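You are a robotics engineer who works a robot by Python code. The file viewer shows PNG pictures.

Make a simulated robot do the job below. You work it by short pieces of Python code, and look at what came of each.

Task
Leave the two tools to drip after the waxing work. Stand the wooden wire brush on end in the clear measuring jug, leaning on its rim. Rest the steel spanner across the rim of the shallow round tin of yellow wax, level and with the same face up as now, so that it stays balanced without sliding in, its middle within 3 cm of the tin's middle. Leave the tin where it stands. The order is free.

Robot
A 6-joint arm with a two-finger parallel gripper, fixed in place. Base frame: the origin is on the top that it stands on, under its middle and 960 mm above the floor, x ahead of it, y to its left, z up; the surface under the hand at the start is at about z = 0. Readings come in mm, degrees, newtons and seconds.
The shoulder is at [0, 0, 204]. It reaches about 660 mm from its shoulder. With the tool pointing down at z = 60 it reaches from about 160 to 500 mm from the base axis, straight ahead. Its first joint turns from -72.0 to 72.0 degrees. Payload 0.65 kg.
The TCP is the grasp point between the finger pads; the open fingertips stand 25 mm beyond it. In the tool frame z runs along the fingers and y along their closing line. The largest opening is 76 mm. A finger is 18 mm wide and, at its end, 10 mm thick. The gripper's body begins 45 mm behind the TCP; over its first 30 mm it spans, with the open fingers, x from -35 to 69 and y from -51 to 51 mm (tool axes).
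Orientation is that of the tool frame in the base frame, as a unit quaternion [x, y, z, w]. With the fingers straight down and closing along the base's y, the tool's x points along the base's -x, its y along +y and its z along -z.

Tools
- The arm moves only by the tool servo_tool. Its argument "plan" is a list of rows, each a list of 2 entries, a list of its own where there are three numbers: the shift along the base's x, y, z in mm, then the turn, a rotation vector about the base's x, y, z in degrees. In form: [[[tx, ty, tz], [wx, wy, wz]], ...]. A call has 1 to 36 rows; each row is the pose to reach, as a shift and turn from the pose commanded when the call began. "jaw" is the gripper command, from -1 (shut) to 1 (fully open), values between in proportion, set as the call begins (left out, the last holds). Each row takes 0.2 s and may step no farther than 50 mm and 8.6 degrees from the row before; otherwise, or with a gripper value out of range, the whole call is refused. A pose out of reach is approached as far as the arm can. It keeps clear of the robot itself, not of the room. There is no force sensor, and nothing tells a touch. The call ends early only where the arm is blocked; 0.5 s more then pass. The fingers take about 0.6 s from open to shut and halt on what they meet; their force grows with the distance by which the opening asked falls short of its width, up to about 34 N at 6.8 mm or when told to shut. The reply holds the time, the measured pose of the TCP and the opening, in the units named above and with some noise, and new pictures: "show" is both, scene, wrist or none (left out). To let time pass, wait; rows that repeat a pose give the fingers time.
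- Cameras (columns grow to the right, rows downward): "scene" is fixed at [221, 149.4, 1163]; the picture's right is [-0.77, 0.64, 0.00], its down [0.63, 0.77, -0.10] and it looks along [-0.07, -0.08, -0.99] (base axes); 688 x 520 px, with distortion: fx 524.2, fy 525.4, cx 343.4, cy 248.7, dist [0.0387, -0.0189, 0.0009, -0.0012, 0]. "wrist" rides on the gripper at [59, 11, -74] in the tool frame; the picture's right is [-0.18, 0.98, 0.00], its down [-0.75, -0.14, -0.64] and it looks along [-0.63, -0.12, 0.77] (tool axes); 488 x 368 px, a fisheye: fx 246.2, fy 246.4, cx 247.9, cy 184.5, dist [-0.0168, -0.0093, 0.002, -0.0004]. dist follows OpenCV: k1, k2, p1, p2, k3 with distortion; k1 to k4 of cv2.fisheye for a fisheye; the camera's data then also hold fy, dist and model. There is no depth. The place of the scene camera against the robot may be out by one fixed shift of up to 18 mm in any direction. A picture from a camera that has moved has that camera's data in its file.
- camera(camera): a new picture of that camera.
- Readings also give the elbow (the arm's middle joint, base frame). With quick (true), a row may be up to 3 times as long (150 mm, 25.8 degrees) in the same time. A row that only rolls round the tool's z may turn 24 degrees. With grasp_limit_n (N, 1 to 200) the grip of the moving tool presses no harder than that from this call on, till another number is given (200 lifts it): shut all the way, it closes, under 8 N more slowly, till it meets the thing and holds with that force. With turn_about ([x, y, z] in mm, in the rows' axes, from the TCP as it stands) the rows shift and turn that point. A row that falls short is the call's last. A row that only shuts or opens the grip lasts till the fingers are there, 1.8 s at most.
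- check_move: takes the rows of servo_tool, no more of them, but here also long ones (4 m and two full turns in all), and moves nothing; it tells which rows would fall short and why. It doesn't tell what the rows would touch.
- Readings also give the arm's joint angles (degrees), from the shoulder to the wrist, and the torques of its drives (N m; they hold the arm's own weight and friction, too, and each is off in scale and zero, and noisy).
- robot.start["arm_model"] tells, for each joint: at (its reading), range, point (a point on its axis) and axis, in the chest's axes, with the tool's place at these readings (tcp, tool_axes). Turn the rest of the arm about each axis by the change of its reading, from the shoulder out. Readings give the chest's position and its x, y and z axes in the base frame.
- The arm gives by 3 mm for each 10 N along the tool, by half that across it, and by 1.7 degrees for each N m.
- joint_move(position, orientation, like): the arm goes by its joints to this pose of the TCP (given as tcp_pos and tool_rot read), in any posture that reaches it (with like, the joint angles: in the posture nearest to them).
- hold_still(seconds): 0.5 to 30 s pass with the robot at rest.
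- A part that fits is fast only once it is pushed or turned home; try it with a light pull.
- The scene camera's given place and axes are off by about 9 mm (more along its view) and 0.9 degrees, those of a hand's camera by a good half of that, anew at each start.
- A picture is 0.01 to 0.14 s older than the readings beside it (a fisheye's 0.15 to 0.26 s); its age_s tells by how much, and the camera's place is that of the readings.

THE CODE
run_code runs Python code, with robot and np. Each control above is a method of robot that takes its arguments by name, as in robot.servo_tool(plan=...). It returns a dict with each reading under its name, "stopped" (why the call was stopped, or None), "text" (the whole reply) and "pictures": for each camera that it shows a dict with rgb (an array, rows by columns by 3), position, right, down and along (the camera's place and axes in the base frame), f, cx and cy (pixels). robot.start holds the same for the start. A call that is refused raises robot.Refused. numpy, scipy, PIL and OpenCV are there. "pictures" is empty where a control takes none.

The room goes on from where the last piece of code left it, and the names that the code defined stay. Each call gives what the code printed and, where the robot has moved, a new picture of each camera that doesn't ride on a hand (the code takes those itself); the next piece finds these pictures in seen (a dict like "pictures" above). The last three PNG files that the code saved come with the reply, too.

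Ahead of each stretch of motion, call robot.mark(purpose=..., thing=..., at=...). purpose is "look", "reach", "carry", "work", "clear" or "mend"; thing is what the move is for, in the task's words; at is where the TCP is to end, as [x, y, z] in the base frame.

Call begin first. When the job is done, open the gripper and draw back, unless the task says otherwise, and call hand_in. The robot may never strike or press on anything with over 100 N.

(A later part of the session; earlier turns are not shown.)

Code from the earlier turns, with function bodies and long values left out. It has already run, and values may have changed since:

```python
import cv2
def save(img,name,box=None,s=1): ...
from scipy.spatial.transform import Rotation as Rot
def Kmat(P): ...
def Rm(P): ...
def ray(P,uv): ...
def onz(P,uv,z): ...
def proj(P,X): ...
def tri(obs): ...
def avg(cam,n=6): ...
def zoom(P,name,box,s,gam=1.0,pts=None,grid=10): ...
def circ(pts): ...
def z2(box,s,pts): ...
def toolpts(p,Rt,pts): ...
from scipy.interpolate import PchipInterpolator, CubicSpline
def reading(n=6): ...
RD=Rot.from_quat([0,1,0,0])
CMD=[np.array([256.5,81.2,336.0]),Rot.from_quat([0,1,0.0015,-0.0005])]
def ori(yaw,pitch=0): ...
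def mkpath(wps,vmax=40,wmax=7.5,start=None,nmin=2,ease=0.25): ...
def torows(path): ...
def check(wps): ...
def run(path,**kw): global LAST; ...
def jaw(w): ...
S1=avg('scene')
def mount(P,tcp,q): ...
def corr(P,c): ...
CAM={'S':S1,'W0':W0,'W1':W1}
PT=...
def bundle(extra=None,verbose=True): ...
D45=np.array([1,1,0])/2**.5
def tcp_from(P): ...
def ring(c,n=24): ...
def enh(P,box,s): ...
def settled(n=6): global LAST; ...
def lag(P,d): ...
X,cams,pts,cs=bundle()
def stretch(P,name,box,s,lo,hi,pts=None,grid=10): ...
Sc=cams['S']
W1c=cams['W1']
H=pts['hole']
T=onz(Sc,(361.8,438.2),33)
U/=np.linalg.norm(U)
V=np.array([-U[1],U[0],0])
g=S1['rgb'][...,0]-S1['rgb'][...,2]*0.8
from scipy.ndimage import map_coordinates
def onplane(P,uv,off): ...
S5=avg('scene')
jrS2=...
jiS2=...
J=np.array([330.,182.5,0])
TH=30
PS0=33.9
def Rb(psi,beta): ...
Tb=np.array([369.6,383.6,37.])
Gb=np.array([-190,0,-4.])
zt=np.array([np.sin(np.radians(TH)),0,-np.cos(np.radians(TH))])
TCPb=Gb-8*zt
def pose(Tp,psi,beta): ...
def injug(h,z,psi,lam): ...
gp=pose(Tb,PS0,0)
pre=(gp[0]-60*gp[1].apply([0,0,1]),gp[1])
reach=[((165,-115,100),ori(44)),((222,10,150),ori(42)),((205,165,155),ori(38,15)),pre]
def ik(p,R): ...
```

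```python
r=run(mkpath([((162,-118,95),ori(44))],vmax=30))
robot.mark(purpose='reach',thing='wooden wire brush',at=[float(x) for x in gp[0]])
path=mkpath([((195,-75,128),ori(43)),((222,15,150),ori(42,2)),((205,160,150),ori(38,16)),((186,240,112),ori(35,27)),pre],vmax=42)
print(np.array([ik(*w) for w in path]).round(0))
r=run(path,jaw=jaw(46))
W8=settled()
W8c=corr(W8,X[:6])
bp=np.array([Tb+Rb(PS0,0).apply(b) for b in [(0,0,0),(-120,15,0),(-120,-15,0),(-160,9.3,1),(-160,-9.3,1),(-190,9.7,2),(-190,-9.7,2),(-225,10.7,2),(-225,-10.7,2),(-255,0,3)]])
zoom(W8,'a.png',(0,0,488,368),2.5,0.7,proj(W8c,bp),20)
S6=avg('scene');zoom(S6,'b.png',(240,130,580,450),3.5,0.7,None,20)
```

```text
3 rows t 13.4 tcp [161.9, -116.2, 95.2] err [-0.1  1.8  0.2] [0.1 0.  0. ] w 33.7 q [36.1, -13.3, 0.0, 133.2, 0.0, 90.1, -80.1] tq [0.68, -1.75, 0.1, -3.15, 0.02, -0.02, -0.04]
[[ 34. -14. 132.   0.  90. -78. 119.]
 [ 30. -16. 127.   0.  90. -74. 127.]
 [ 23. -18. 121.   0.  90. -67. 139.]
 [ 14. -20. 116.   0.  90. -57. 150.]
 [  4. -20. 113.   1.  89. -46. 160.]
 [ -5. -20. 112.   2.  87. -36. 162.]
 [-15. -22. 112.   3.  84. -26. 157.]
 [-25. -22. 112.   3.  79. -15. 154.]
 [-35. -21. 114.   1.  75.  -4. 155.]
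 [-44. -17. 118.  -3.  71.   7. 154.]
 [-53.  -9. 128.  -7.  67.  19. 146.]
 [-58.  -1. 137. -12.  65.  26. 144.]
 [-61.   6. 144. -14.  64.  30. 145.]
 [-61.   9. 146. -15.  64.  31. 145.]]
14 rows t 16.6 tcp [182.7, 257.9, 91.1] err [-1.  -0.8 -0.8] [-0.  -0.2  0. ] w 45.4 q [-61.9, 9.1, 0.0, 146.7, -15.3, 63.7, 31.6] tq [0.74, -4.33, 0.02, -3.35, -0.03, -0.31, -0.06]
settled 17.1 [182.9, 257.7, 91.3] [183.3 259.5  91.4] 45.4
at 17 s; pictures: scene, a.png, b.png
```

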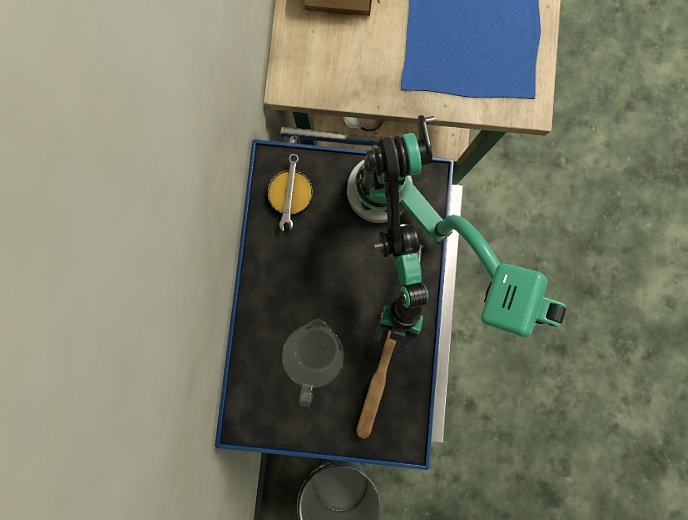

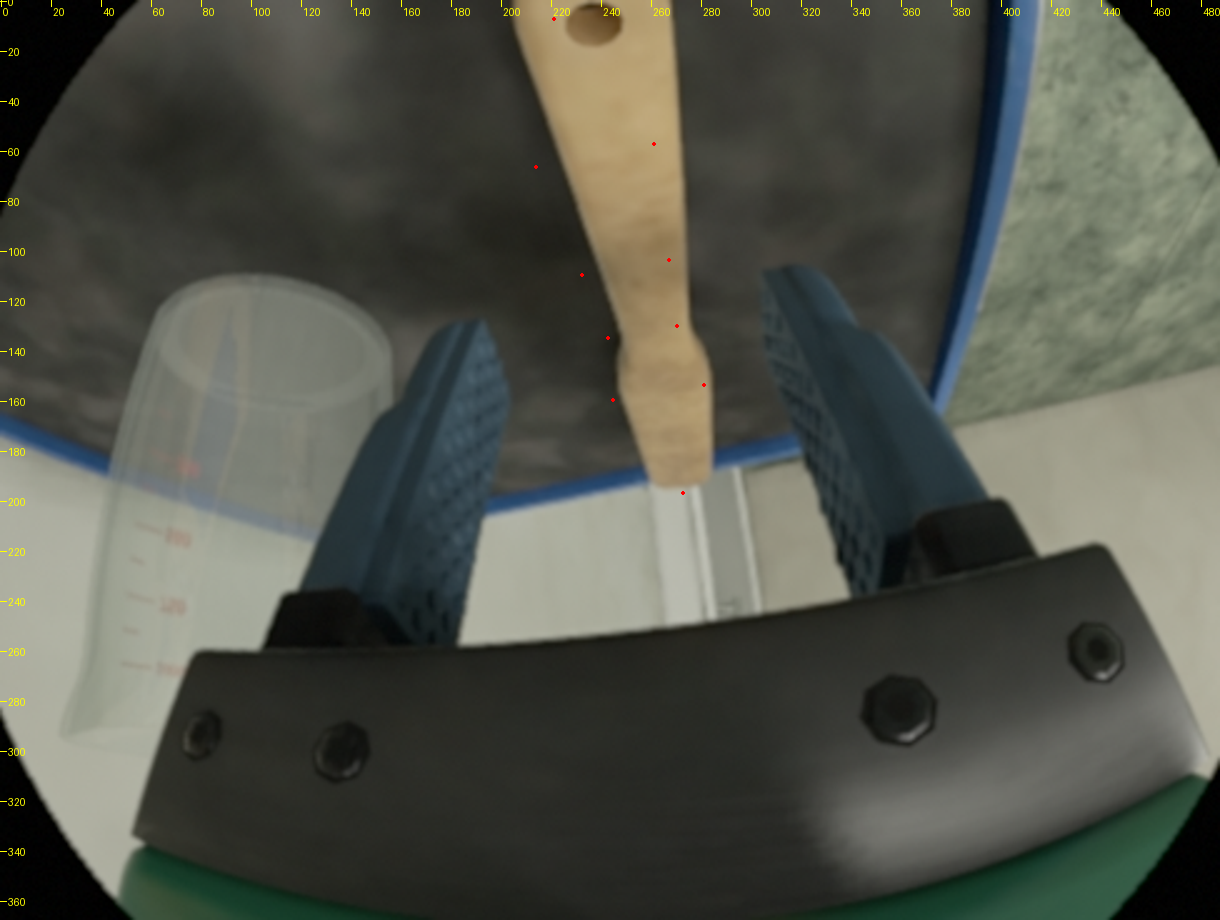

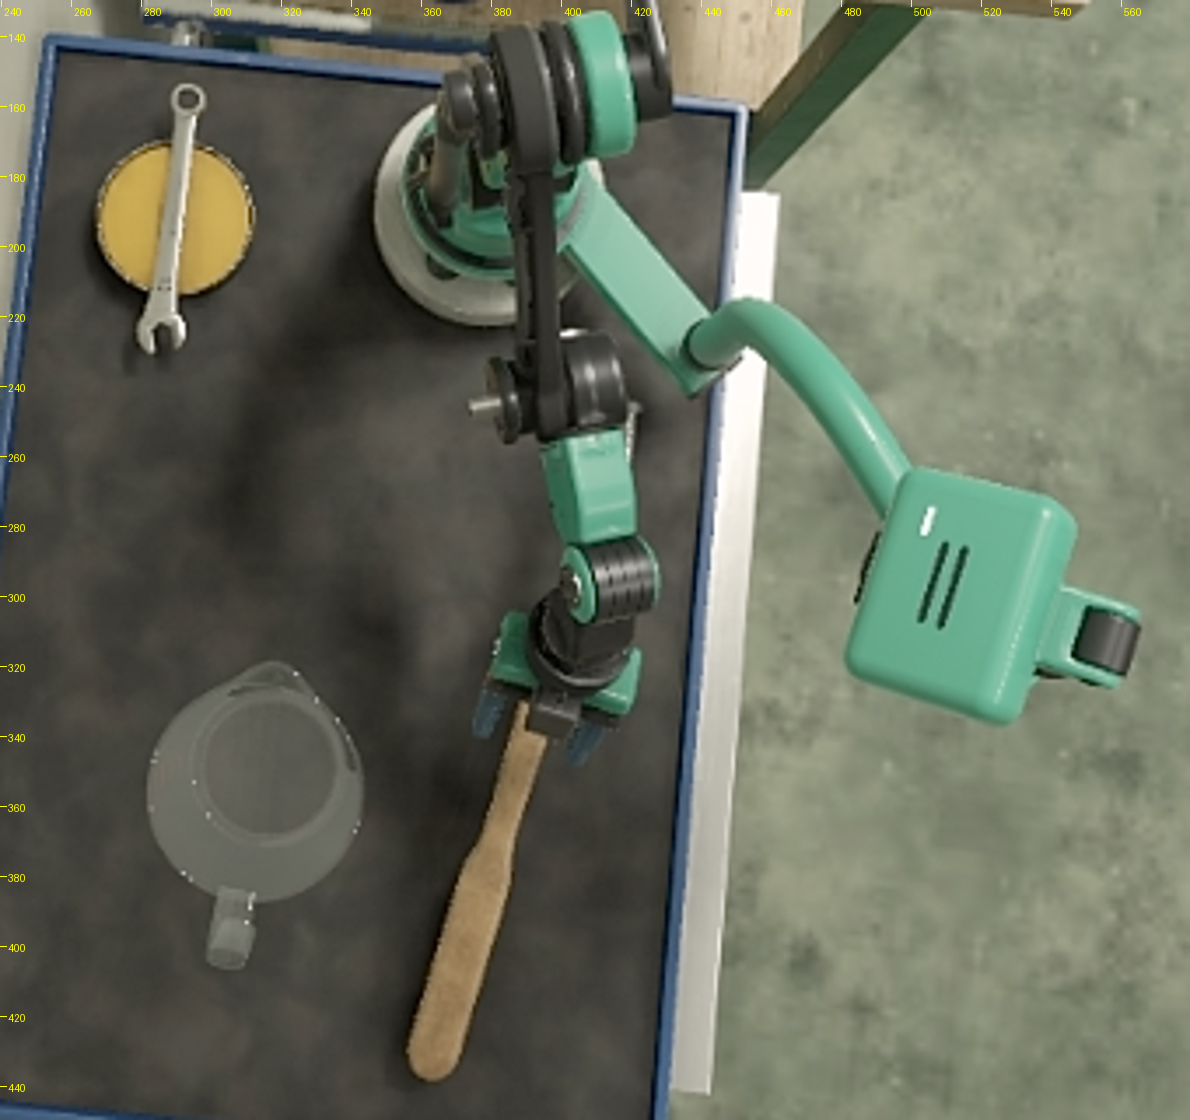

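```python
CAM['W8']=W8
PT['hole']['W8']=(237,9.2)
stretch(W8,'a.png',(10,95,170,310),6,30,190)
X,cams,pts,cs=bundle()
W8c=cams['W8'];Sc=cams['S']
def edges(P,vs,u0,u1):
    g=cv2.GaussianBlur(P['rgb'][...,0]-P['rgb'][...,2],(0,0),0.7);out=[]
    for v in vs:
        row=g[v,u0:u1];th=(np.percentile(row,90)*0.85+np.percentile(row,10))/2;i=np.where(row>th)[0];out.append((u0+i.min()-.5,u0+i.max()+.5,v))
    return out
U=np.array([np.cos(np.radians(PS0)),np.sin(np.radians(PS0)),0]);V=np.array([-U[1],U[0],0])
for l,rr,v in edges(W8,(20,40,60,80,100,115,125,135,150,160,170,180),200,295):
    for z in (34,37):
        p=onz(W8c,[(l,v),(rr,v)],z)-Tb;print(v,z,-(p@U).mean().round(1),p@V,'c',(p@V).mean().round(1),'w',np.diff(p@V),end=' | ')
    print()
print('hole',(pts['hole']-Tb)@U,(pts['hole']-Tb)@V)
for z in (30,33,36):
    p=onz(Sc,(361.8,438.2),z);print(z,(p-Tb)@U,(p-Tb)@V,proj(W8c,p),proj(cams['W0'],p))
```

```text
cost 61.011942542121574 237
wrist [-1.7  3.  11.6 -0.5  0.1  0.5] scene [-0.7 -7.5 -5.9 -0.2 -0.2 -0.2] fing [ 8.1 25.1  0.6]
throat [402.6 104.    6.6] [[-0.6, 0.3], [0.6, 0.4], [-0.8, -0.5], [0.6, -0.2]]
tipA [404.9 121.6   6.2] [[-0.8, 0.1], [0.6, 0.5], [-0.4, -0.3], [0.4, -0.2]]
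tipB [418.  113.7   6.9] [[-0.2, 0.1], [0.5, 0.1], [-0.2, -0.3], [0.1, -0.1]]
ring [299.5   2.1   8. ] [[0.3, 0.1], [-0.0, -0.2]]
hole [155.5 246.2  41.3] [[0.6, 0.3], [0.1, 0.6], [-0.2, -0.2]]
cA [ 148.  -265.3    6.5] [[0.2, 0.3], [-0.5, 0.1]]
cB [303.6 526.1   6.8] [[-1.3, 0.7], [1.5, -0.3], [-0.0, -2.5]]
cC [621.4 206.1   6.3] [[-0.2, -0.4], [0.6, 0.3]]
tin [ 159.4 -120.6   24.3   49.6]
jr0 [264.9 130.5 143.2  60. ]
jb0 [265.3 130.3   3.4  48.5]
jr1 [315.1 171.7 143.2  60. ]
jb1 [314.9 171.4   1.1  50.8]
[[0.2, -0.3], [-0.1, -1.3], [0.1, -0.6], [0.2, 0.1], [-0.4, 3.3], [-0.5, 0.5]]
20 34 244.9 [-6.5 17.1] c 5.3 w [23.7] | 20 37 246.7 [-6.  16.8] c 5.4 w [22.9] | 
40 34 233.5 [-6.5 16.8] c 5.1 w [23.4] | 40 37 235.8 [-6.1 16.5] c 5.2 w [22.6] | 
60 34 220.8 [-6.5 16.1] c 4.8 w [22.6] | 60 37 223.4 [-6.  15.9] c 4.9 w [21.9] | 
80 34 206.1 [-6.4 15.4] c 4.5 w [21.8] | 80 37 209.2 [-5.9 15.2] c 4.6 w [21.1] | 
100 34 188.7 [-6.2 14.6] c 4.2 w [20.8] | 100 37 192.4 [-5.7 14.4] c 4.3 w [20.1] | 
115 34 173.2 [-6.2 13.5] c 3.7 w [19.7] | 115 37 177.5 [-5.7 13.3] c 3.8 w [19.] | 
125 34 161.2 [-5.7 13.3] c 3.8 w [19.] | 125 37 165.8 [-5.2 13.2] c 4.0 w [18.4] | 
135 34 147.4 [-5.8 14.6] c 4.4 w [20.4] | 135 37 152.5 [-5.3 14.4] c 4.5 w [19.8] | 
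150 34 123.4 [-11.   18.3] c 3.7 w [29.3] | 150 37 129.2 [-10.3  18. ] c 3.8 w [28.3] | 
160 34 103.9 [-12.3  17.8] c 2.7 w [30.1] | 160 37 110.4 [-11.7  17.5] c 2.9 w [29.1] | 
170 34 80.5 [-13.1  17.2] c 2.0 w [30.3] | 170 37 87.8 [-12.4  16.9] c 2.3 w [29.3] | 
180 34 51.9 [-14.   16.5] c 1.2 w [30.5] | 180 37 60.1 [-13.3  16.2] c 1.5 w [29.5] | 
hole -254.36012580854808 5.3583820414148695
30 2.2526246510573738 2.6913107853211495 [274.2 191. ] [419.4  96.1]
33 1.5614696847829925 2.3837123539443366 [274.3 193.1] [420.   96.5]
36 0.8703147185086112 2.076113922567524 [274.3 195.2] [420.6  97. ]
at 17 s; pictures: a.png
```

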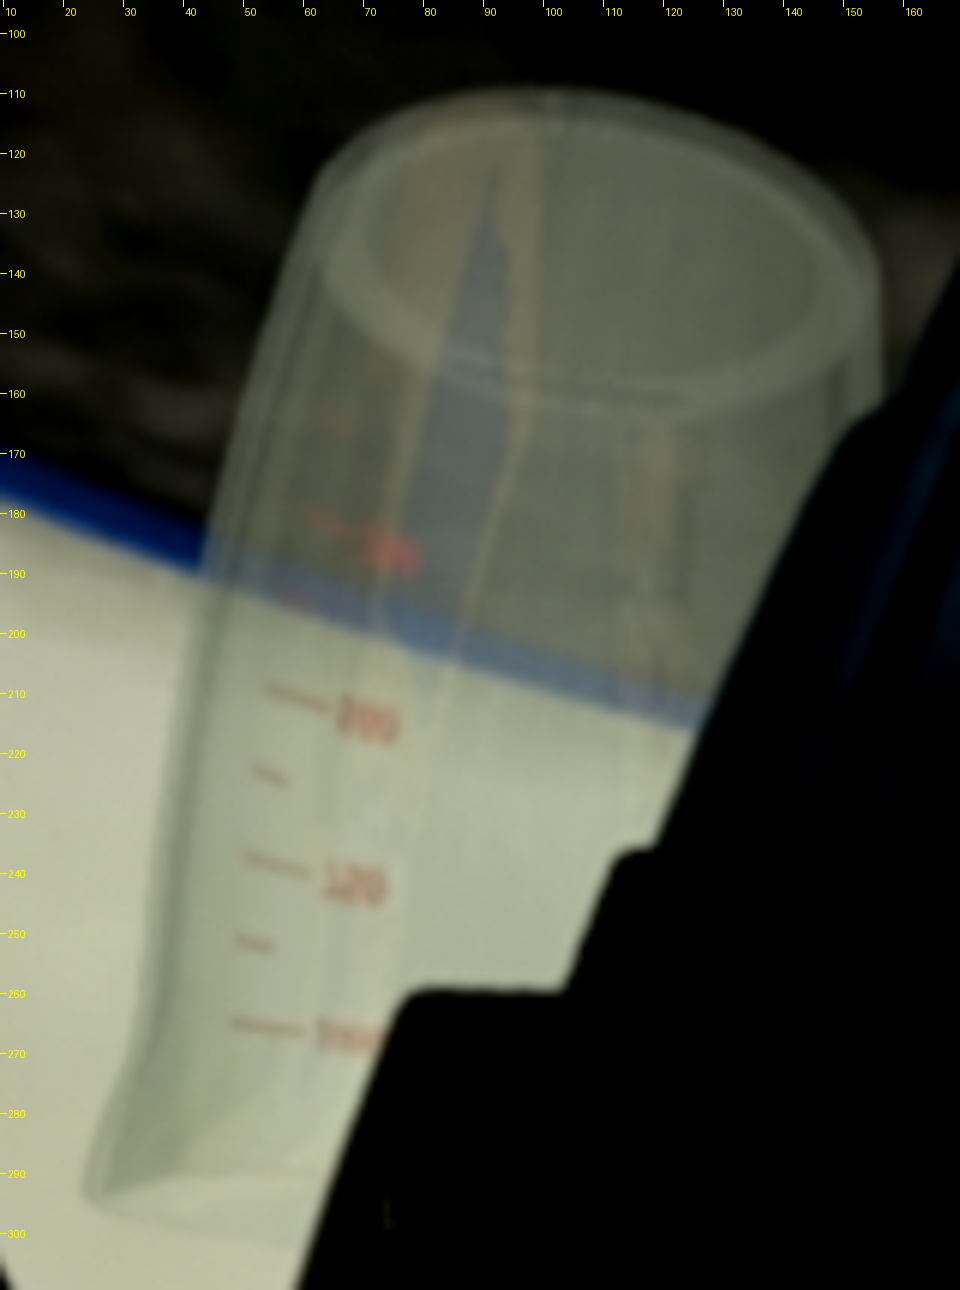

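```python
Tb=Tb+0.4*V+1.0*U;PS0=32.75
gp=pose(Tb,PS0,0);print(gp[0],ik(*gp))
r=run(mkpath([gp],vmax=20))
r=run([gp],jaw=-1)
W9=settled()
W9c=corr(W9,X[:6])
bp=lambda Tp,psi,beta:np.array([Tp+Rb(psi,beta).apply(b) for b in [(0,0,-2),(-120,15,-1),(-120,-15,-1),(-160,9.3,0),(-160,-9.3,0),(-190,10,0),(-190,-10,0),(-225,11,0),(-225,-11,0),(-255,0,4)]])
zoom(W9,'a.png',(0,0,488,368),2.5,0.7,proj(W9c,bp(Tb,PS0,0)),20)
```

```text
[207.  279.5  39.9] [-59.6  32.3 161.  -14.6  63.5  30.3 173.3]
5 rows t 18.6 tcp [207.3, 278.7, 39.8] err [ 0.3 -0.8 -0.1] [ 0.  -0.2  0.1] w 45.4 q [-59.7, 32.4, 0.0, 161.2, -14.8, 63.4, 30.3] tq [0.25, -5.75, 0.04, -2.61, -0.12, -0.2, -0.01]
1 rows t 19.5 tcp [207.3, 278.8, 39.8] err [ 0.3 -0.7 -0.1] [ 0.  -0.2  0.1] w 20.5 q [-59.7, 32.4, 0.0, 161.2, -14.7, 63.4, 30.3] tq [0.58, -5.29, 0.05, -2.31, -0.13, -0.23, -0.05]
settled 20.0 [207.3, 278.8, 39.8] [207.3 280.3  39.9] 20.4
at 20 s; pictures: scene, a.png
```

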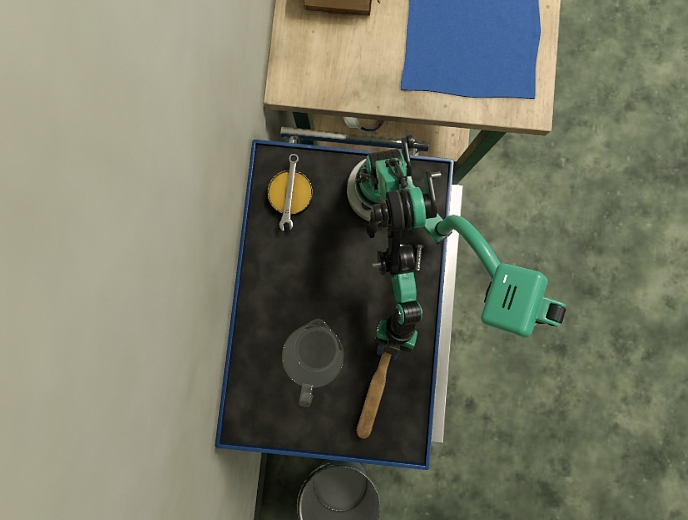

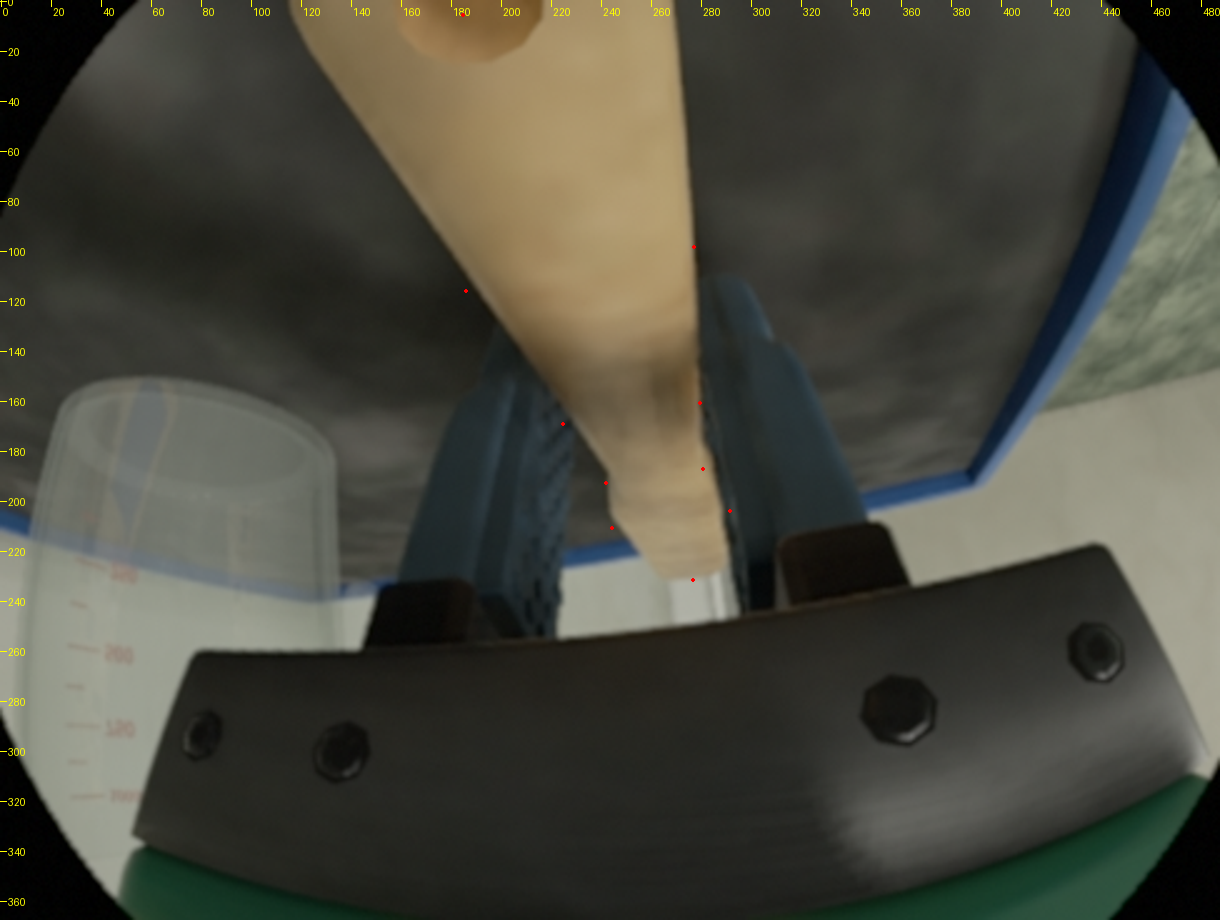

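```python
J=np.array([330.3,184.8,0]);PS=137
def fk(az,rw,zw,roll,bend,q7):
    R=Rot.from_euler('z',az,degrees=True)*Rot.from_euler('x',roll,degrees=True)*Rot.from_euler('y',bend-90,degrees=True)*RD*Rot.from_euler('z',q7,degrees=True)
    w=np.array([rw*np.cos(np.radians(az))-.6,rw*np.sin(np.radians(az)),zw]);return w+166*R.apply([0,0,1]),R
def wsp(p,R):
    q=ik(p,R);w=np.array(p)-166*R.apply([0,0,1])+[.6,0,0];return np.array([-q[0],np.hypot(w[0],w[1]),w[2],q[3],q[4],q[5]])
RbT=ori(0,TH).inv()     # brush frame -> tool frame
def brushpts(p,R,B): return np.array(p)+(R*RbT).apply(np.array(B,float)-TCPb)
BODY=np.array([(s,y,z) for s in np.arange(-130,1,10) for y in(-15,15) for z in(0,-37)]+[(s,y,z) for s in np.arange(-268,-130,10) for y in(-11,11) for z in(3,-12)],float)
def clear(p,R):
    b=brushpts(p,R,BODY);d=b-J;rr=np.hypot(d[:,0],d[:,1]);zc=np.clip(d[:,2],0,143);rw=48+11*zc/143
    dj=np.hypot(rr-rw,d[:,2]-zc).min()
    hp=np.array([J+D45*k+[0,0,z] for k in(70,85,100) for z in(60,100,135)]);dh=np.linalg.norm(b[:,None]-hp[None],axis=2).min()-12
    return b[:,2].min(),dj,dh
top=injug(14,168,PS,10)
a=wsp(*CMD);b=wsp(*top);print(a,b)
ts=np.linspace(0,1,25)[1:]
def sm(x):x=np.clip(x,0,1);return x*x*(3-2*x)
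wps=[]
for t in ts:
    w=a.copy();to=np.clip((t-.1)/.9,0,1);to=np.where(to<.2,to*to/.4,to-.1)/.9
    w[3:]=a[3:]+(b[3:]-a[3:])*to
    w[0]=a[0]+(b[0]-a[0])*t+3*np.sin(np.pi*t);w[1]=a[1]+(b[1]-a[1])*to
    w[2]=np.interp(t,[0,.15,.35,.55,.75,1],[a[2],a[2]+75,a[2]+165,b[2]+5,b[2]+12,b[2]])
    wps.append(fk(*w))
carry=mkpath(wps,vmax=34,wmax=7,ease=0.18)
for w in carry:print(w[0],ik(*w).round(0),'tip',brushpts(*w,[(0,0,0)])[0],np.array(clear(*w)))
print(len(carry));check(carry)
```

```text
[ 59.6 272.1 183.7 -14.6  63.5  30.3] [ 61.1 372.  415.3 -69.4 103.2 -85.1]
[206.6 279.9  44. ] [-60.  31. 160. -15.  63.  30. 173.] tip [369.6 385.1  41.1] [  4.1  81.3 100.6]
[205.5 280.7  54.8] [-60.  27. 156. -15.  63.  30. 172.] tip [368.  386.6  51.9] [ 14.9  82.  101.2]
[203.6 282.1  72.3] [-60.  21. 150. -15.  64.  30. 173.] tip [365.4 389.   69.4] [ 32.4  83.2 104.5]
[201.1 283.9  96.6] [-61.  14. 142. -15.  64.  30. 176.] tip [361.7 392.7  93.7] [ 56.6  84.8 108.6]
[200.6 284.6 127.8] [-61.   7. 131. -16.  64.  28. 187.] tip [356.4 400.1 123.8] [ 86.2  86.  114.5]
[203.8 283.1 154.3] [-62.   2. 122. -18.  66.  23. 202.] tip [350.6 409.7 147. ] [108.2  83.5 118.3]
[208.1 280.8 172.9] [-62.   1. 116. -21.  68.  18. 215.] tip [345.6 417.1 160.2] [120.8  79.2 118.4]
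[212.8 278.3 190.5] [-63.   0. 111. -23.  70.  12. 228.] tip [340.9 422.6 170.4] [130.7  75.7 116.5]
[217.7 275.6 207.3] [-63.  -0. 106. -26.  72.   7. 241.] tip [336.3 426.3 178.2] [138.7  75.9 115.8]
[222.8 272.8 223.2] [-63.   0. 102. -28.  73.   2. 254.] tip [332.1 428.  183.4] [144.4  78.6 116. ]
[228.  269.8 238.9] [-63.   1.  98. -31.  75.  -4. 266.] tip [328.3 427.5 187.1] [149.2  83.7 117.3]
[233.3 266.7 255.5] [-63.   2.  94. -33.  77.  -9. 278.] tip [325.2 424.7 190.4] [154.   90.9 120. ]
[238.8 263.4 272.9] [-63.   3.  90. -36.  79. -15. 292.] tip [322.8 419.3 193.7] [159.2  93.9 123.2]
[244.3 259.9 290. ] [-63.   5.  86. -39.  81. -20. 304.] tip [321.2 411.4 196.2] [164.   98.8 124.1]
[249.9 256.3 298. ] [-63.   6.  85. -41.  83. -26. 310.] tip [320.3 400.8 189.3] [159.8  94.9 117.8]
[255.4 252.6 304.3] [-63.   8.  84. -44.  85. -32. 315.] tip [320.2 387.6 180.9] [154.5  87.5 108.4]
[260.8 248.7 311.2] [-63.   9.  83. -47.  87. -38. 319.] tip [320.6 371.8 173.7] [150.6  77.9  96.7]
[266.2 244.8 318.7] [-63.  11.  83. -50.  89. -44. 324.] tip [321.6 353.6 167.9] [148.4  65.7  82. ]
[271.3 240.8 326.5] [-63.  13.  82. -53.  91. -50. 329.] tip [322.7 333.3 163.9] [148.3  50.7  65.7]
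[276.1 236.7 331.4] [-63.  14.  82. -56.  93. -56. 332.] tip [323.8 310.9 158.6] [146.9  30.9  47.7]
[280.7 232.7 336.7] [-62.  16.  82. -58.  95. -62. 334.] tip [324.6 287.  155.7] [148.    9.3  33.1]
[284.8 228.8 342.3] [-62.  17.  82. -61.  97. -68. 337.] tip [324.8 261.9 155.4] [151.4  12.8  21.1]
[288.2 225.2 347.9] [-62.  19.  83. -64.  99. -74. 340.] tip [324.1 238.1 157.6] [155.   17.9  23.7]
[290.6 222.6 352.4] [-61.  20.  83. -66. 101. -79. 342.] tip [322.9 219.2 161.1] [159.5  23.9  36. ]
[292.1 220.8 355.7] [-61.  21.  83. -68. 102. -82. 343.] tip [321.4 205.7 164.5] [163.8  35.1  47.5]
[293.  219.7 357.8] [-61.  21.  83. -69. 103. -84. 344.] tip [320.4 197.4 167. ] [166.8  42.9  52.2]
[293.3 219.3 358.5] [-61.  22.  83. -69. 103. -85. 345.] tip [320.1 194.3 168. ] [168.   44.9  54.2]
27
every row is in reach
at 20 s; pictures: scene
```

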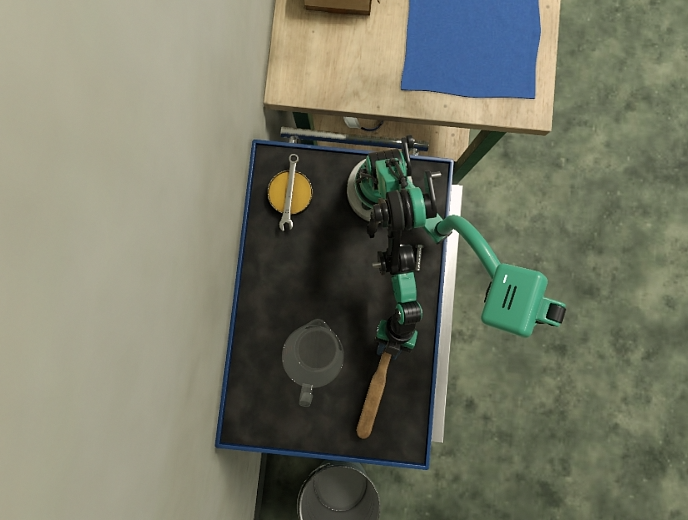

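```python
for w in [(66,330,330,60,90,30),(66,330,330,90,90,30),(66,330,380,90,90,30),(66,330,450,90,90,30),(66,330,250,90,90,30)]:
    p=fk(*w);print(p[0],end=' ');check([fk(60,300,w[2],0,80,30),fk(64,330,w[2],w[3]/2,90,30),p])
for az in (64,66,67,68,68.8):
    print(az,end=' ');check([fk(60,380,300,-40,90,-30),fk(az,385,300,-75,105,-85),fk(az,385,240,-80,108,-85),fk(az,385,180,-87,109,-89)])
S7=avg('scene');zoom(S7,'a.png',(350,130,580,360),5,0.7,None,20)
```

```text
[  2.3 359.9 247. ] would fall short: row 3 (row 3: the arm would meet the robot's body; short by 28.0 mm and 9.0 degrees; no clear posture reaches the last pose from here; it does with the tool turned by [8.0, 28.0, 7.0] degrees about the base axes)
[-18. 369. 330.] would fall short: row 3 (row 3: the arm would meet the robot's body; short by 84.0 mm and 29.0 degrees; no clear posture reaches the last pose from here)
[-18. 369. 380.] would fall short: row 3 (row 3: the arm would meet the robot's body; short by 131.0 mm and 45.0 degrees; no clear posture reaches the last pose from here)
[-18. 369. 450.] would fall short: row 2, 3 (row 2: the arm would meet the robot's body; short by 85.0 mm and 26.0 degrees; no clear posture reaches the last pose from here)
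[-18. 369. 250.] every row is in reach
64 every row is in reach
66 every row is in reach
67 every row is in reach
68 every row is in reach
68.8 every row is in reach
at 20 s; pictures: scene, a.png
```

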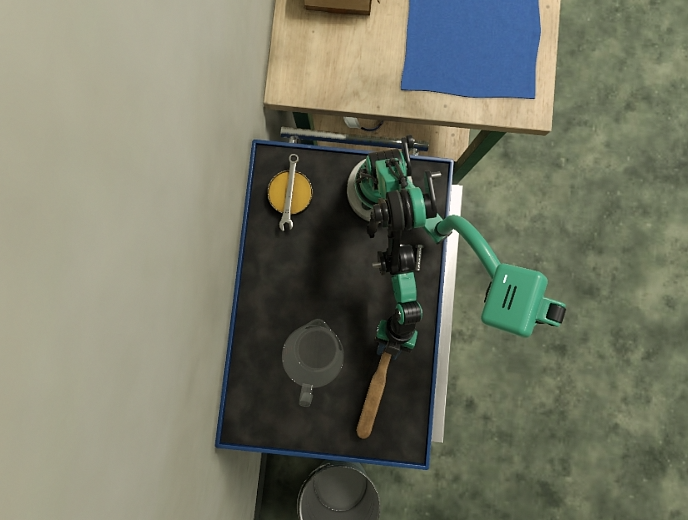

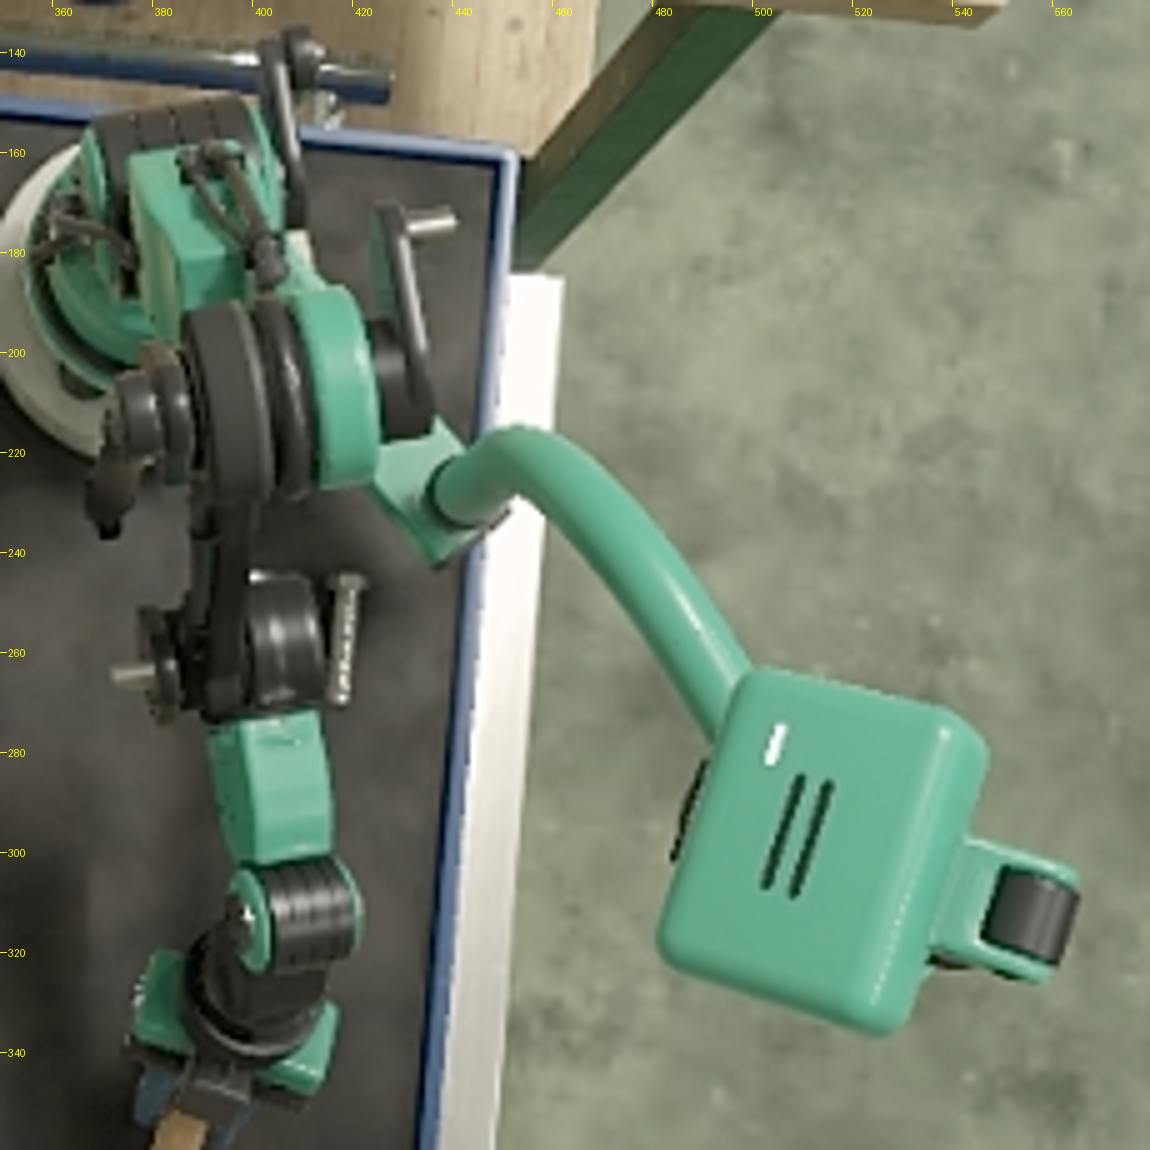

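```python
PS=135
top=injug(14,172,PS,10)
a=wsp(*CMD);b=wsp(*top)
wps=[]
for t in ts:
    w=a.copy();to=np.clip((t-.1)/.9,0,1);to=np.where(to<.2,to*to/.4,to-.1)/.9
    w[3:]=a[3:]+(b[3:]-a[3:])*to
    w[0]=a[0]+(b[0]-a[0])*t+1.5*np.sin(np.pi*t);w[1]=a[1]+(b[1]-a[1])*to
    w[2]=PchipInterpolator([0,.15,.35,.55,.76,1],[a[2],a[2]+70,a[2]+160,b[2]+2,b[2]+32,b[2]])(t)
    wps.append(fk(*w))
carry=mkpath(wps,vmax=34,wmax=7,ease=0.18)
cl=np.array([clear(*w) for w in carry]);print(len(carry),cl[:,1].min(),cl[:,2].min(),cl[:,0].round(0))
t=robot.check_move(plan=torows(carry))['text'];print(t)
assert 'every row' in t and cl[:,1].min()>25
fin=injug(-14,5,PS,26.5)
robot.mark(purpose='carry',thing='wooden wire brush',at=[float(x) for x in fin[0]])
r=run(carry)
W10=settled()
W10c=corr(W10,X[:6])
BP=[(0,0,-2),(-120,15,-1),(-120,-15,-1),(-160,9.3,0),(-160,-9.3,0),(-190,10,0),(-190,-10,0),(-225,11,0),(-225,-11,0),(-255,0,4)]
pp=np.vstack([brushpts(*CMD,BP),ring([J[0],J[1],143,60]),ring([J[0],J[1],3,41])])
zoom(W10,'a.png',(0,0,488,368),2.5,0.7,proj(W10c,pp),20)
S8=avg('scene');zoom(S8,'b.png',(260,200,560,450),4,0.7,proj(Sc,brushpts(*CMD,BP)),20)
```

```text
27 29.81978248921206 37.58491472978911 [  4.  15.  32.  56.  85. 106. 118. 127. 134. 142. 150. 157. 163. 165.
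 166. 167. 169. 171. 172. 172. 173. 174. 173. 172. 172. 172. 172.]
every row is in reach
27 rows t 25.6 tcp [293.9, 219.4, 363.1] err [-0.6 -1.2  0.6] [ 0.3 -0.  -0.1] w 20.5 q [-60.9, 23.8, 0.0, 80.2, -69.0, 104.8, -84.2] tq [0.81, -6.26, 0.09, -4.38, -0.68, 0.06, -0.05]
settled 26.1 [293.9, 219.4, 362.9] [293.6 220.5 362.5] 20.5
at 26 s; pictures: scene, a.png, b.png
```

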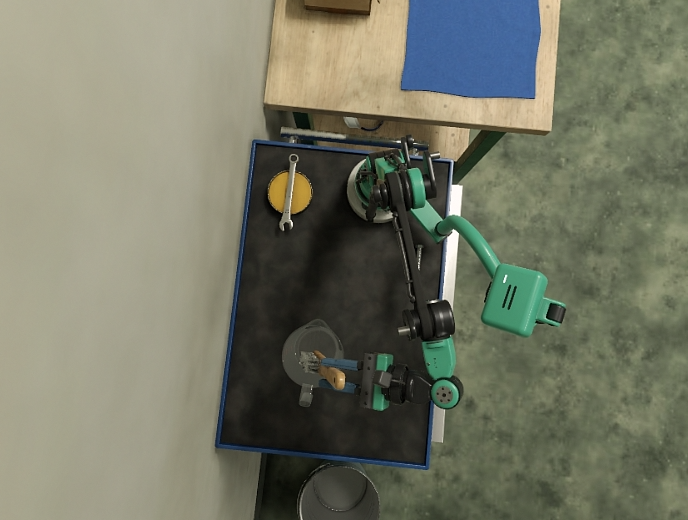

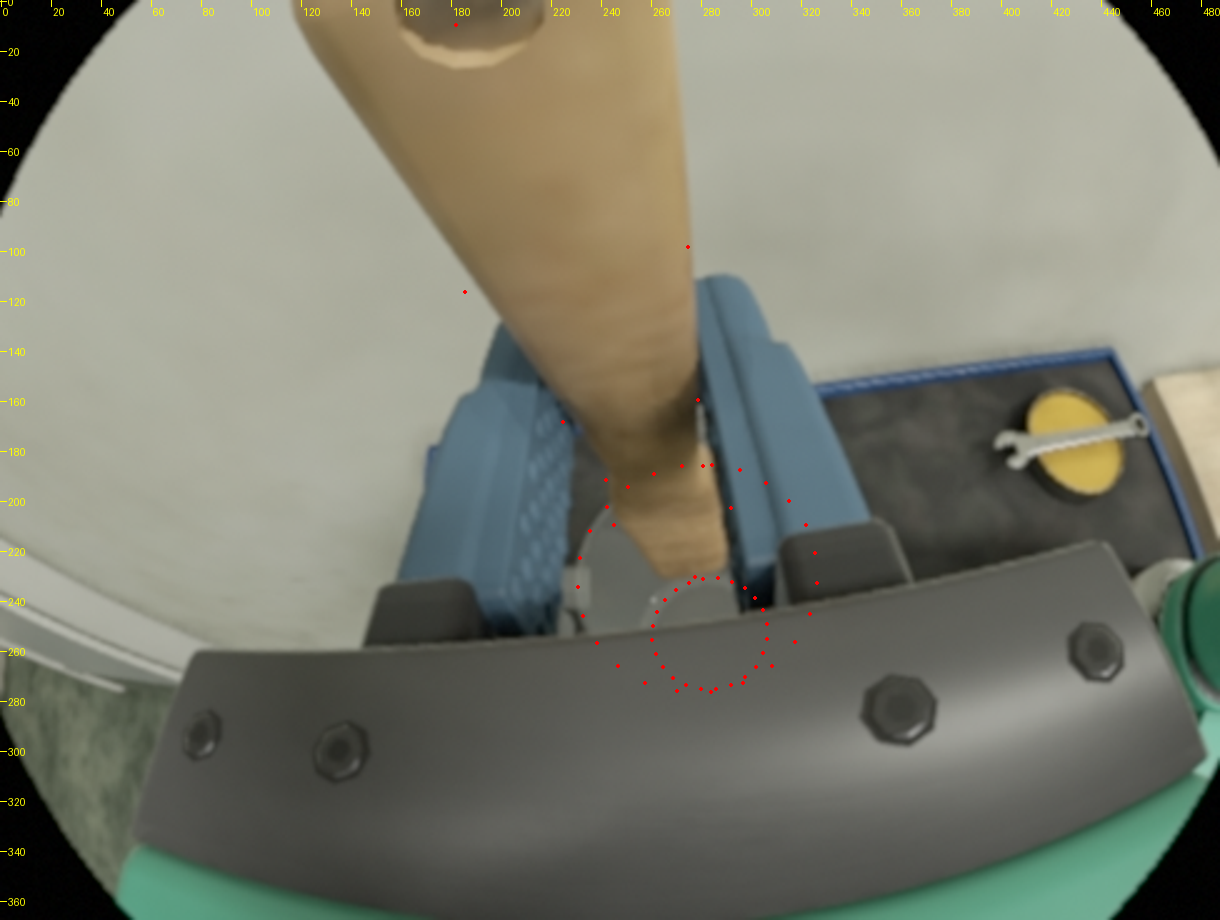

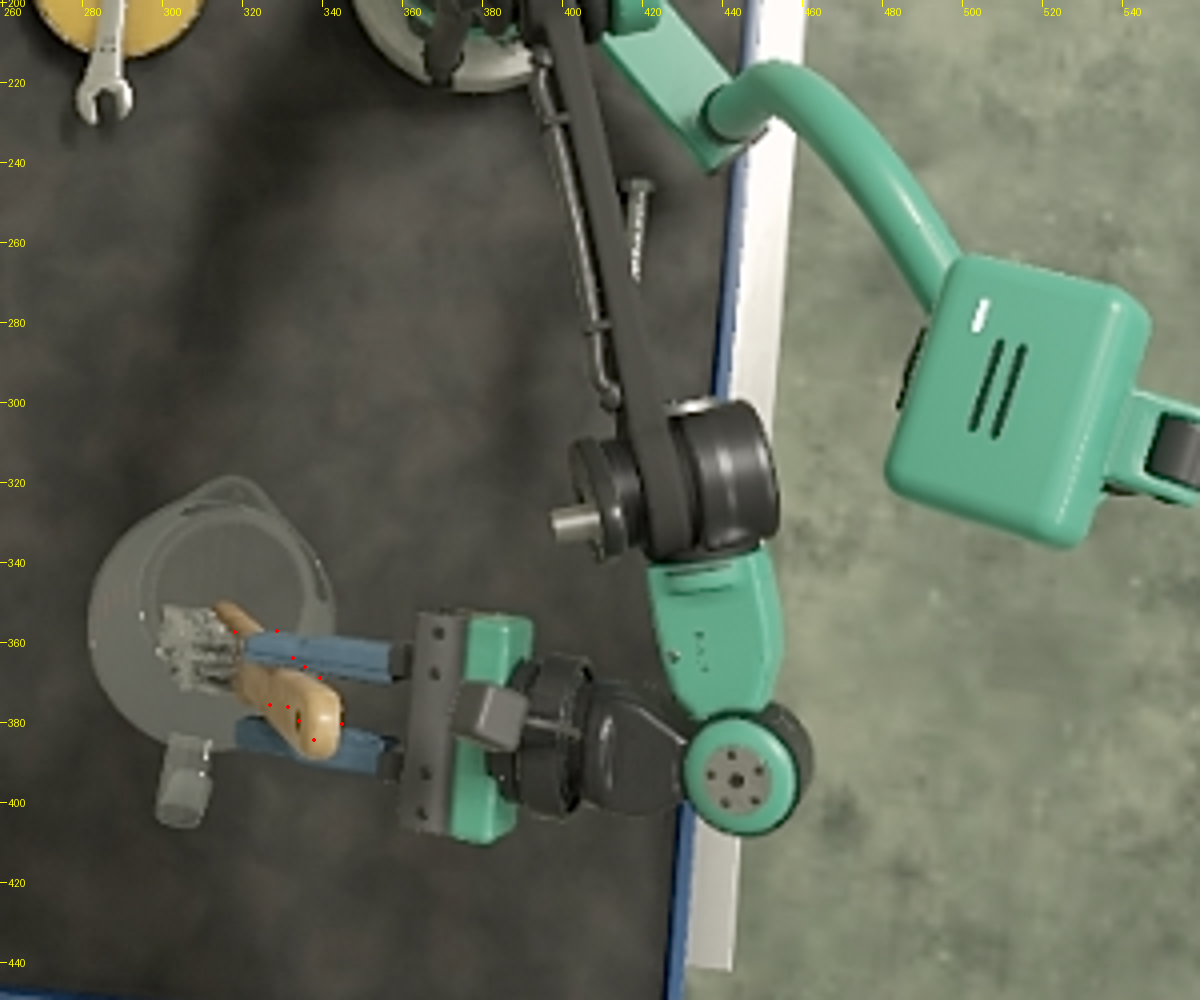

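```python
W8c=cams['W8']
jiW8=z2((10,95),6,[(365,205),(400,152),(470,125),(540,120),(650,140),(750,195),(805,250),(818,285),(790,335),(720,368),(630,378),(530,360),(430,305),(380,255)])
for z in (0,3,6,9):print(z,circ(onz(W8c,jiW8,z)),circ(onz(Sc,jiS2,z)))
print(circ(onz(Sc,jrS2,143)))
print('spout',tri([(Sc,(317.5,318.5)),(W8c,(23.5,293.5))]))
stretch(W8,'a.png',(10,95,170,310),5,30,190,proj(W8c,np.vstack([ring([J[0],J[1],143,60]),ring([J[0],J[1],4,41]),ring([J[0],J[1],0,47])])))
zoom(S8,'b.png',(275,310,365,410),10,0.7,proj(Sc,brushpts(*CMD,[(-10,y,z) for y in(-11,11) for z in(-12,-37)]+[(-128,y,z) for y in(-11,11) for z in(-12,-37)]+[(-268,0,3),(-268,0,-11),(-255,0,-11)])),10)
```

```text
0 (array([330. , 185.2]), np.float64(39.237456527640916), np.float64(1.7085634763493227)) (array([330.2, 185.3]), np.float64(40.988797408099984), np.float64(0.3972855961858374))
3 (array([324.9, 186.1]), np.float64(38.29004819851014), np.float64(1.66730934288629)) (array([329.9, 185.2]), np.float64(40.883662802887805), np.float64(0.3962665747225823))
6 (array([319.7, 187. ]), np.float64(37.34263986937969), np.float64(1.6260552094232696)) (array([329.6, 185. ]), np.float64(40.77852819767649), np.float64(0.39524755325932875))
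9 (array([314.5, 187.9]), np.float64(36.395231540247785), np.float64(1.5848010759602242)) (array([329.4, 184.9]), np.float64(40.673393592467846), np.float64(0.39422853179608114))
(array([331. , 185.2]), np.float64(59.843066230184846), np.float64(0.2914302001624391))
spout (array([279.1, 135.8, 143.8]), [0.5225623244711043, 0.5225623244710493])
at 26 s; pictures: a.png, b.png
```

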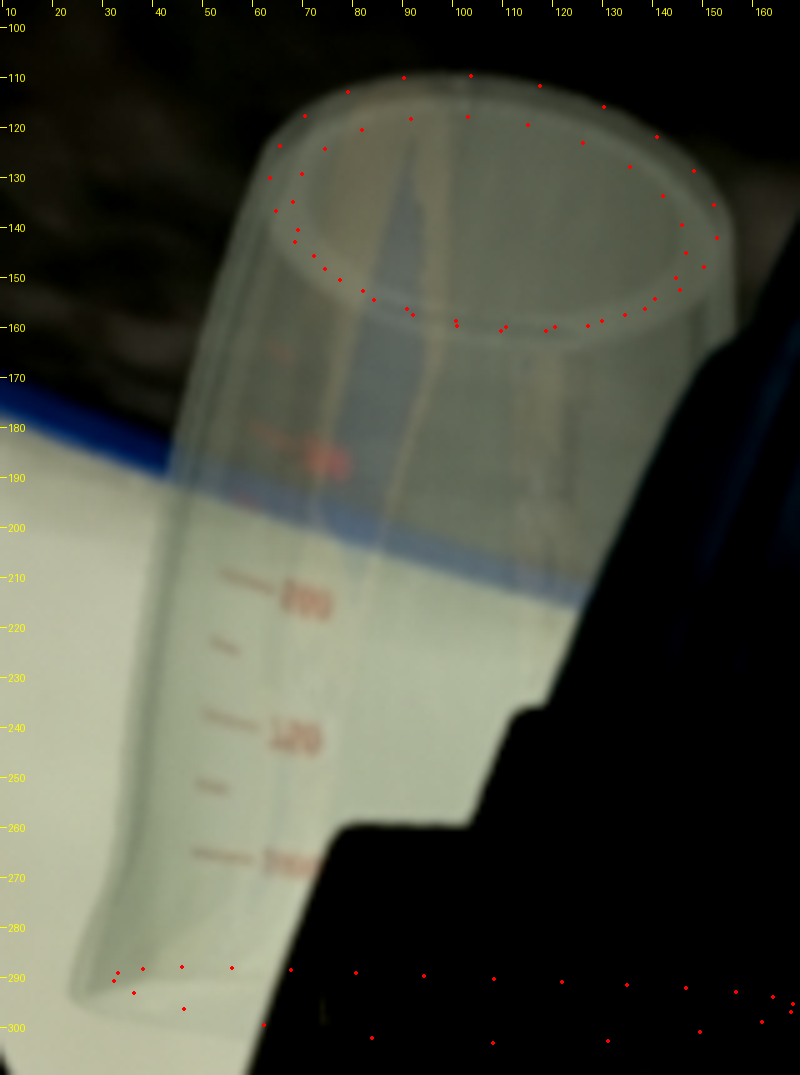

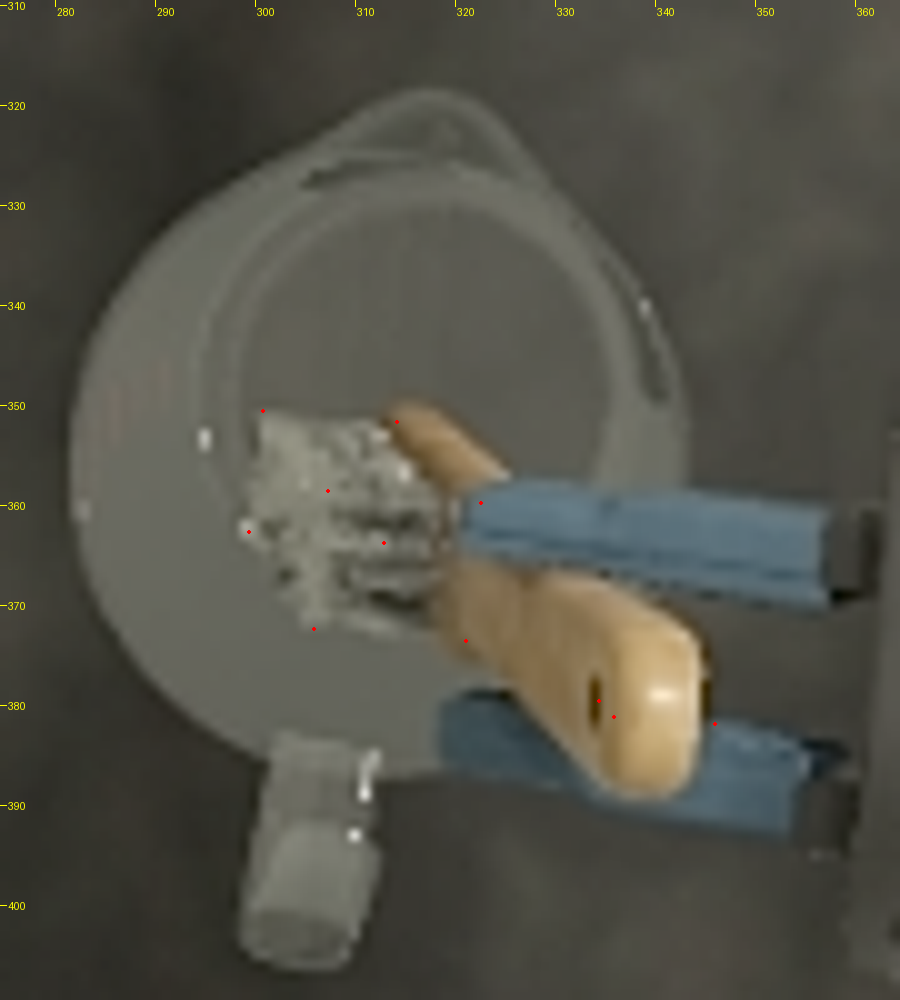

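```python
J=np.array([330.7,185.2,0])
dn=mkpath([injug(12,125,PS,12),injug(3,70,PS,17),injug(-8,28,PS,22.5),injug(-13,10,PS,25.3)],vmax=26,wmax=5)
print(np.array([clear(*w) for w in dn]).T,ik(*dn[-1]))
t=robot.check_move(plan=torows(dn+[injug(-14,1,PS,26.5)]))['text'];print(t);assert 'every row' in t
r=run(dn)
W11=settled()
W11c=corr(W11,X[:6])
pp=np.vstack([brushpts(*CMD,BP),ring([J[0],J[1],143.5,60],48),ring([J[0],J[1],3,41])])
zoom(W11,'a.png',(120,60,420,270),4,0.7,proj(W11c,pp),20)
S9=avg('scene');zoom(S9,'b.png',(275,310,385,410),10,0.7,proj(Sc,np.vstack([brushpts(*CMD,[(-10,y,z) for y in(-11,11) for z in(-12,-37)]+[(-128,y,z) for y in(-11,11) for z in(-12,-37)]+[(-268,0,3),(-268,0,-11),(-255,0,-11)]),ring([J[0],J[1],143.5,60])])),10)
```

```text
[[167.  152.9 131.1 108.8  86.9  65.4  44.9  25.8  14.1  10. ]
 [ 43.9  35.4  30.3  26.3  21.9  17.2  11.2   5.8   2.3   1.2]
 [ 53.5  47.6  44.5  44.4  43.7  43.3  43.2  43.2  43.3  43.2]] [-65.2  47.5 134.9 -85.  110.2 -88.3 289.3]
every row is in reach
10 rows t 28.6 tcp [279.4, 235.6, 182.6] err [ 0.  -0.9 -1.5] [ 0.2  0.2 -0.5] w 20.5 q [-65.2, 47.5, 0.0, 134.8, -84.7, 110.4, -88.1] tq [1.03, -7.83, 0.08, -3.48, -0.69, 0.01, -0.01]
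settled 29.1 [279.6, 235.6, 182.8] [278.7 236.8 183.5] 20.5
at 29 s; pictures: scene, a.png, b.png
```

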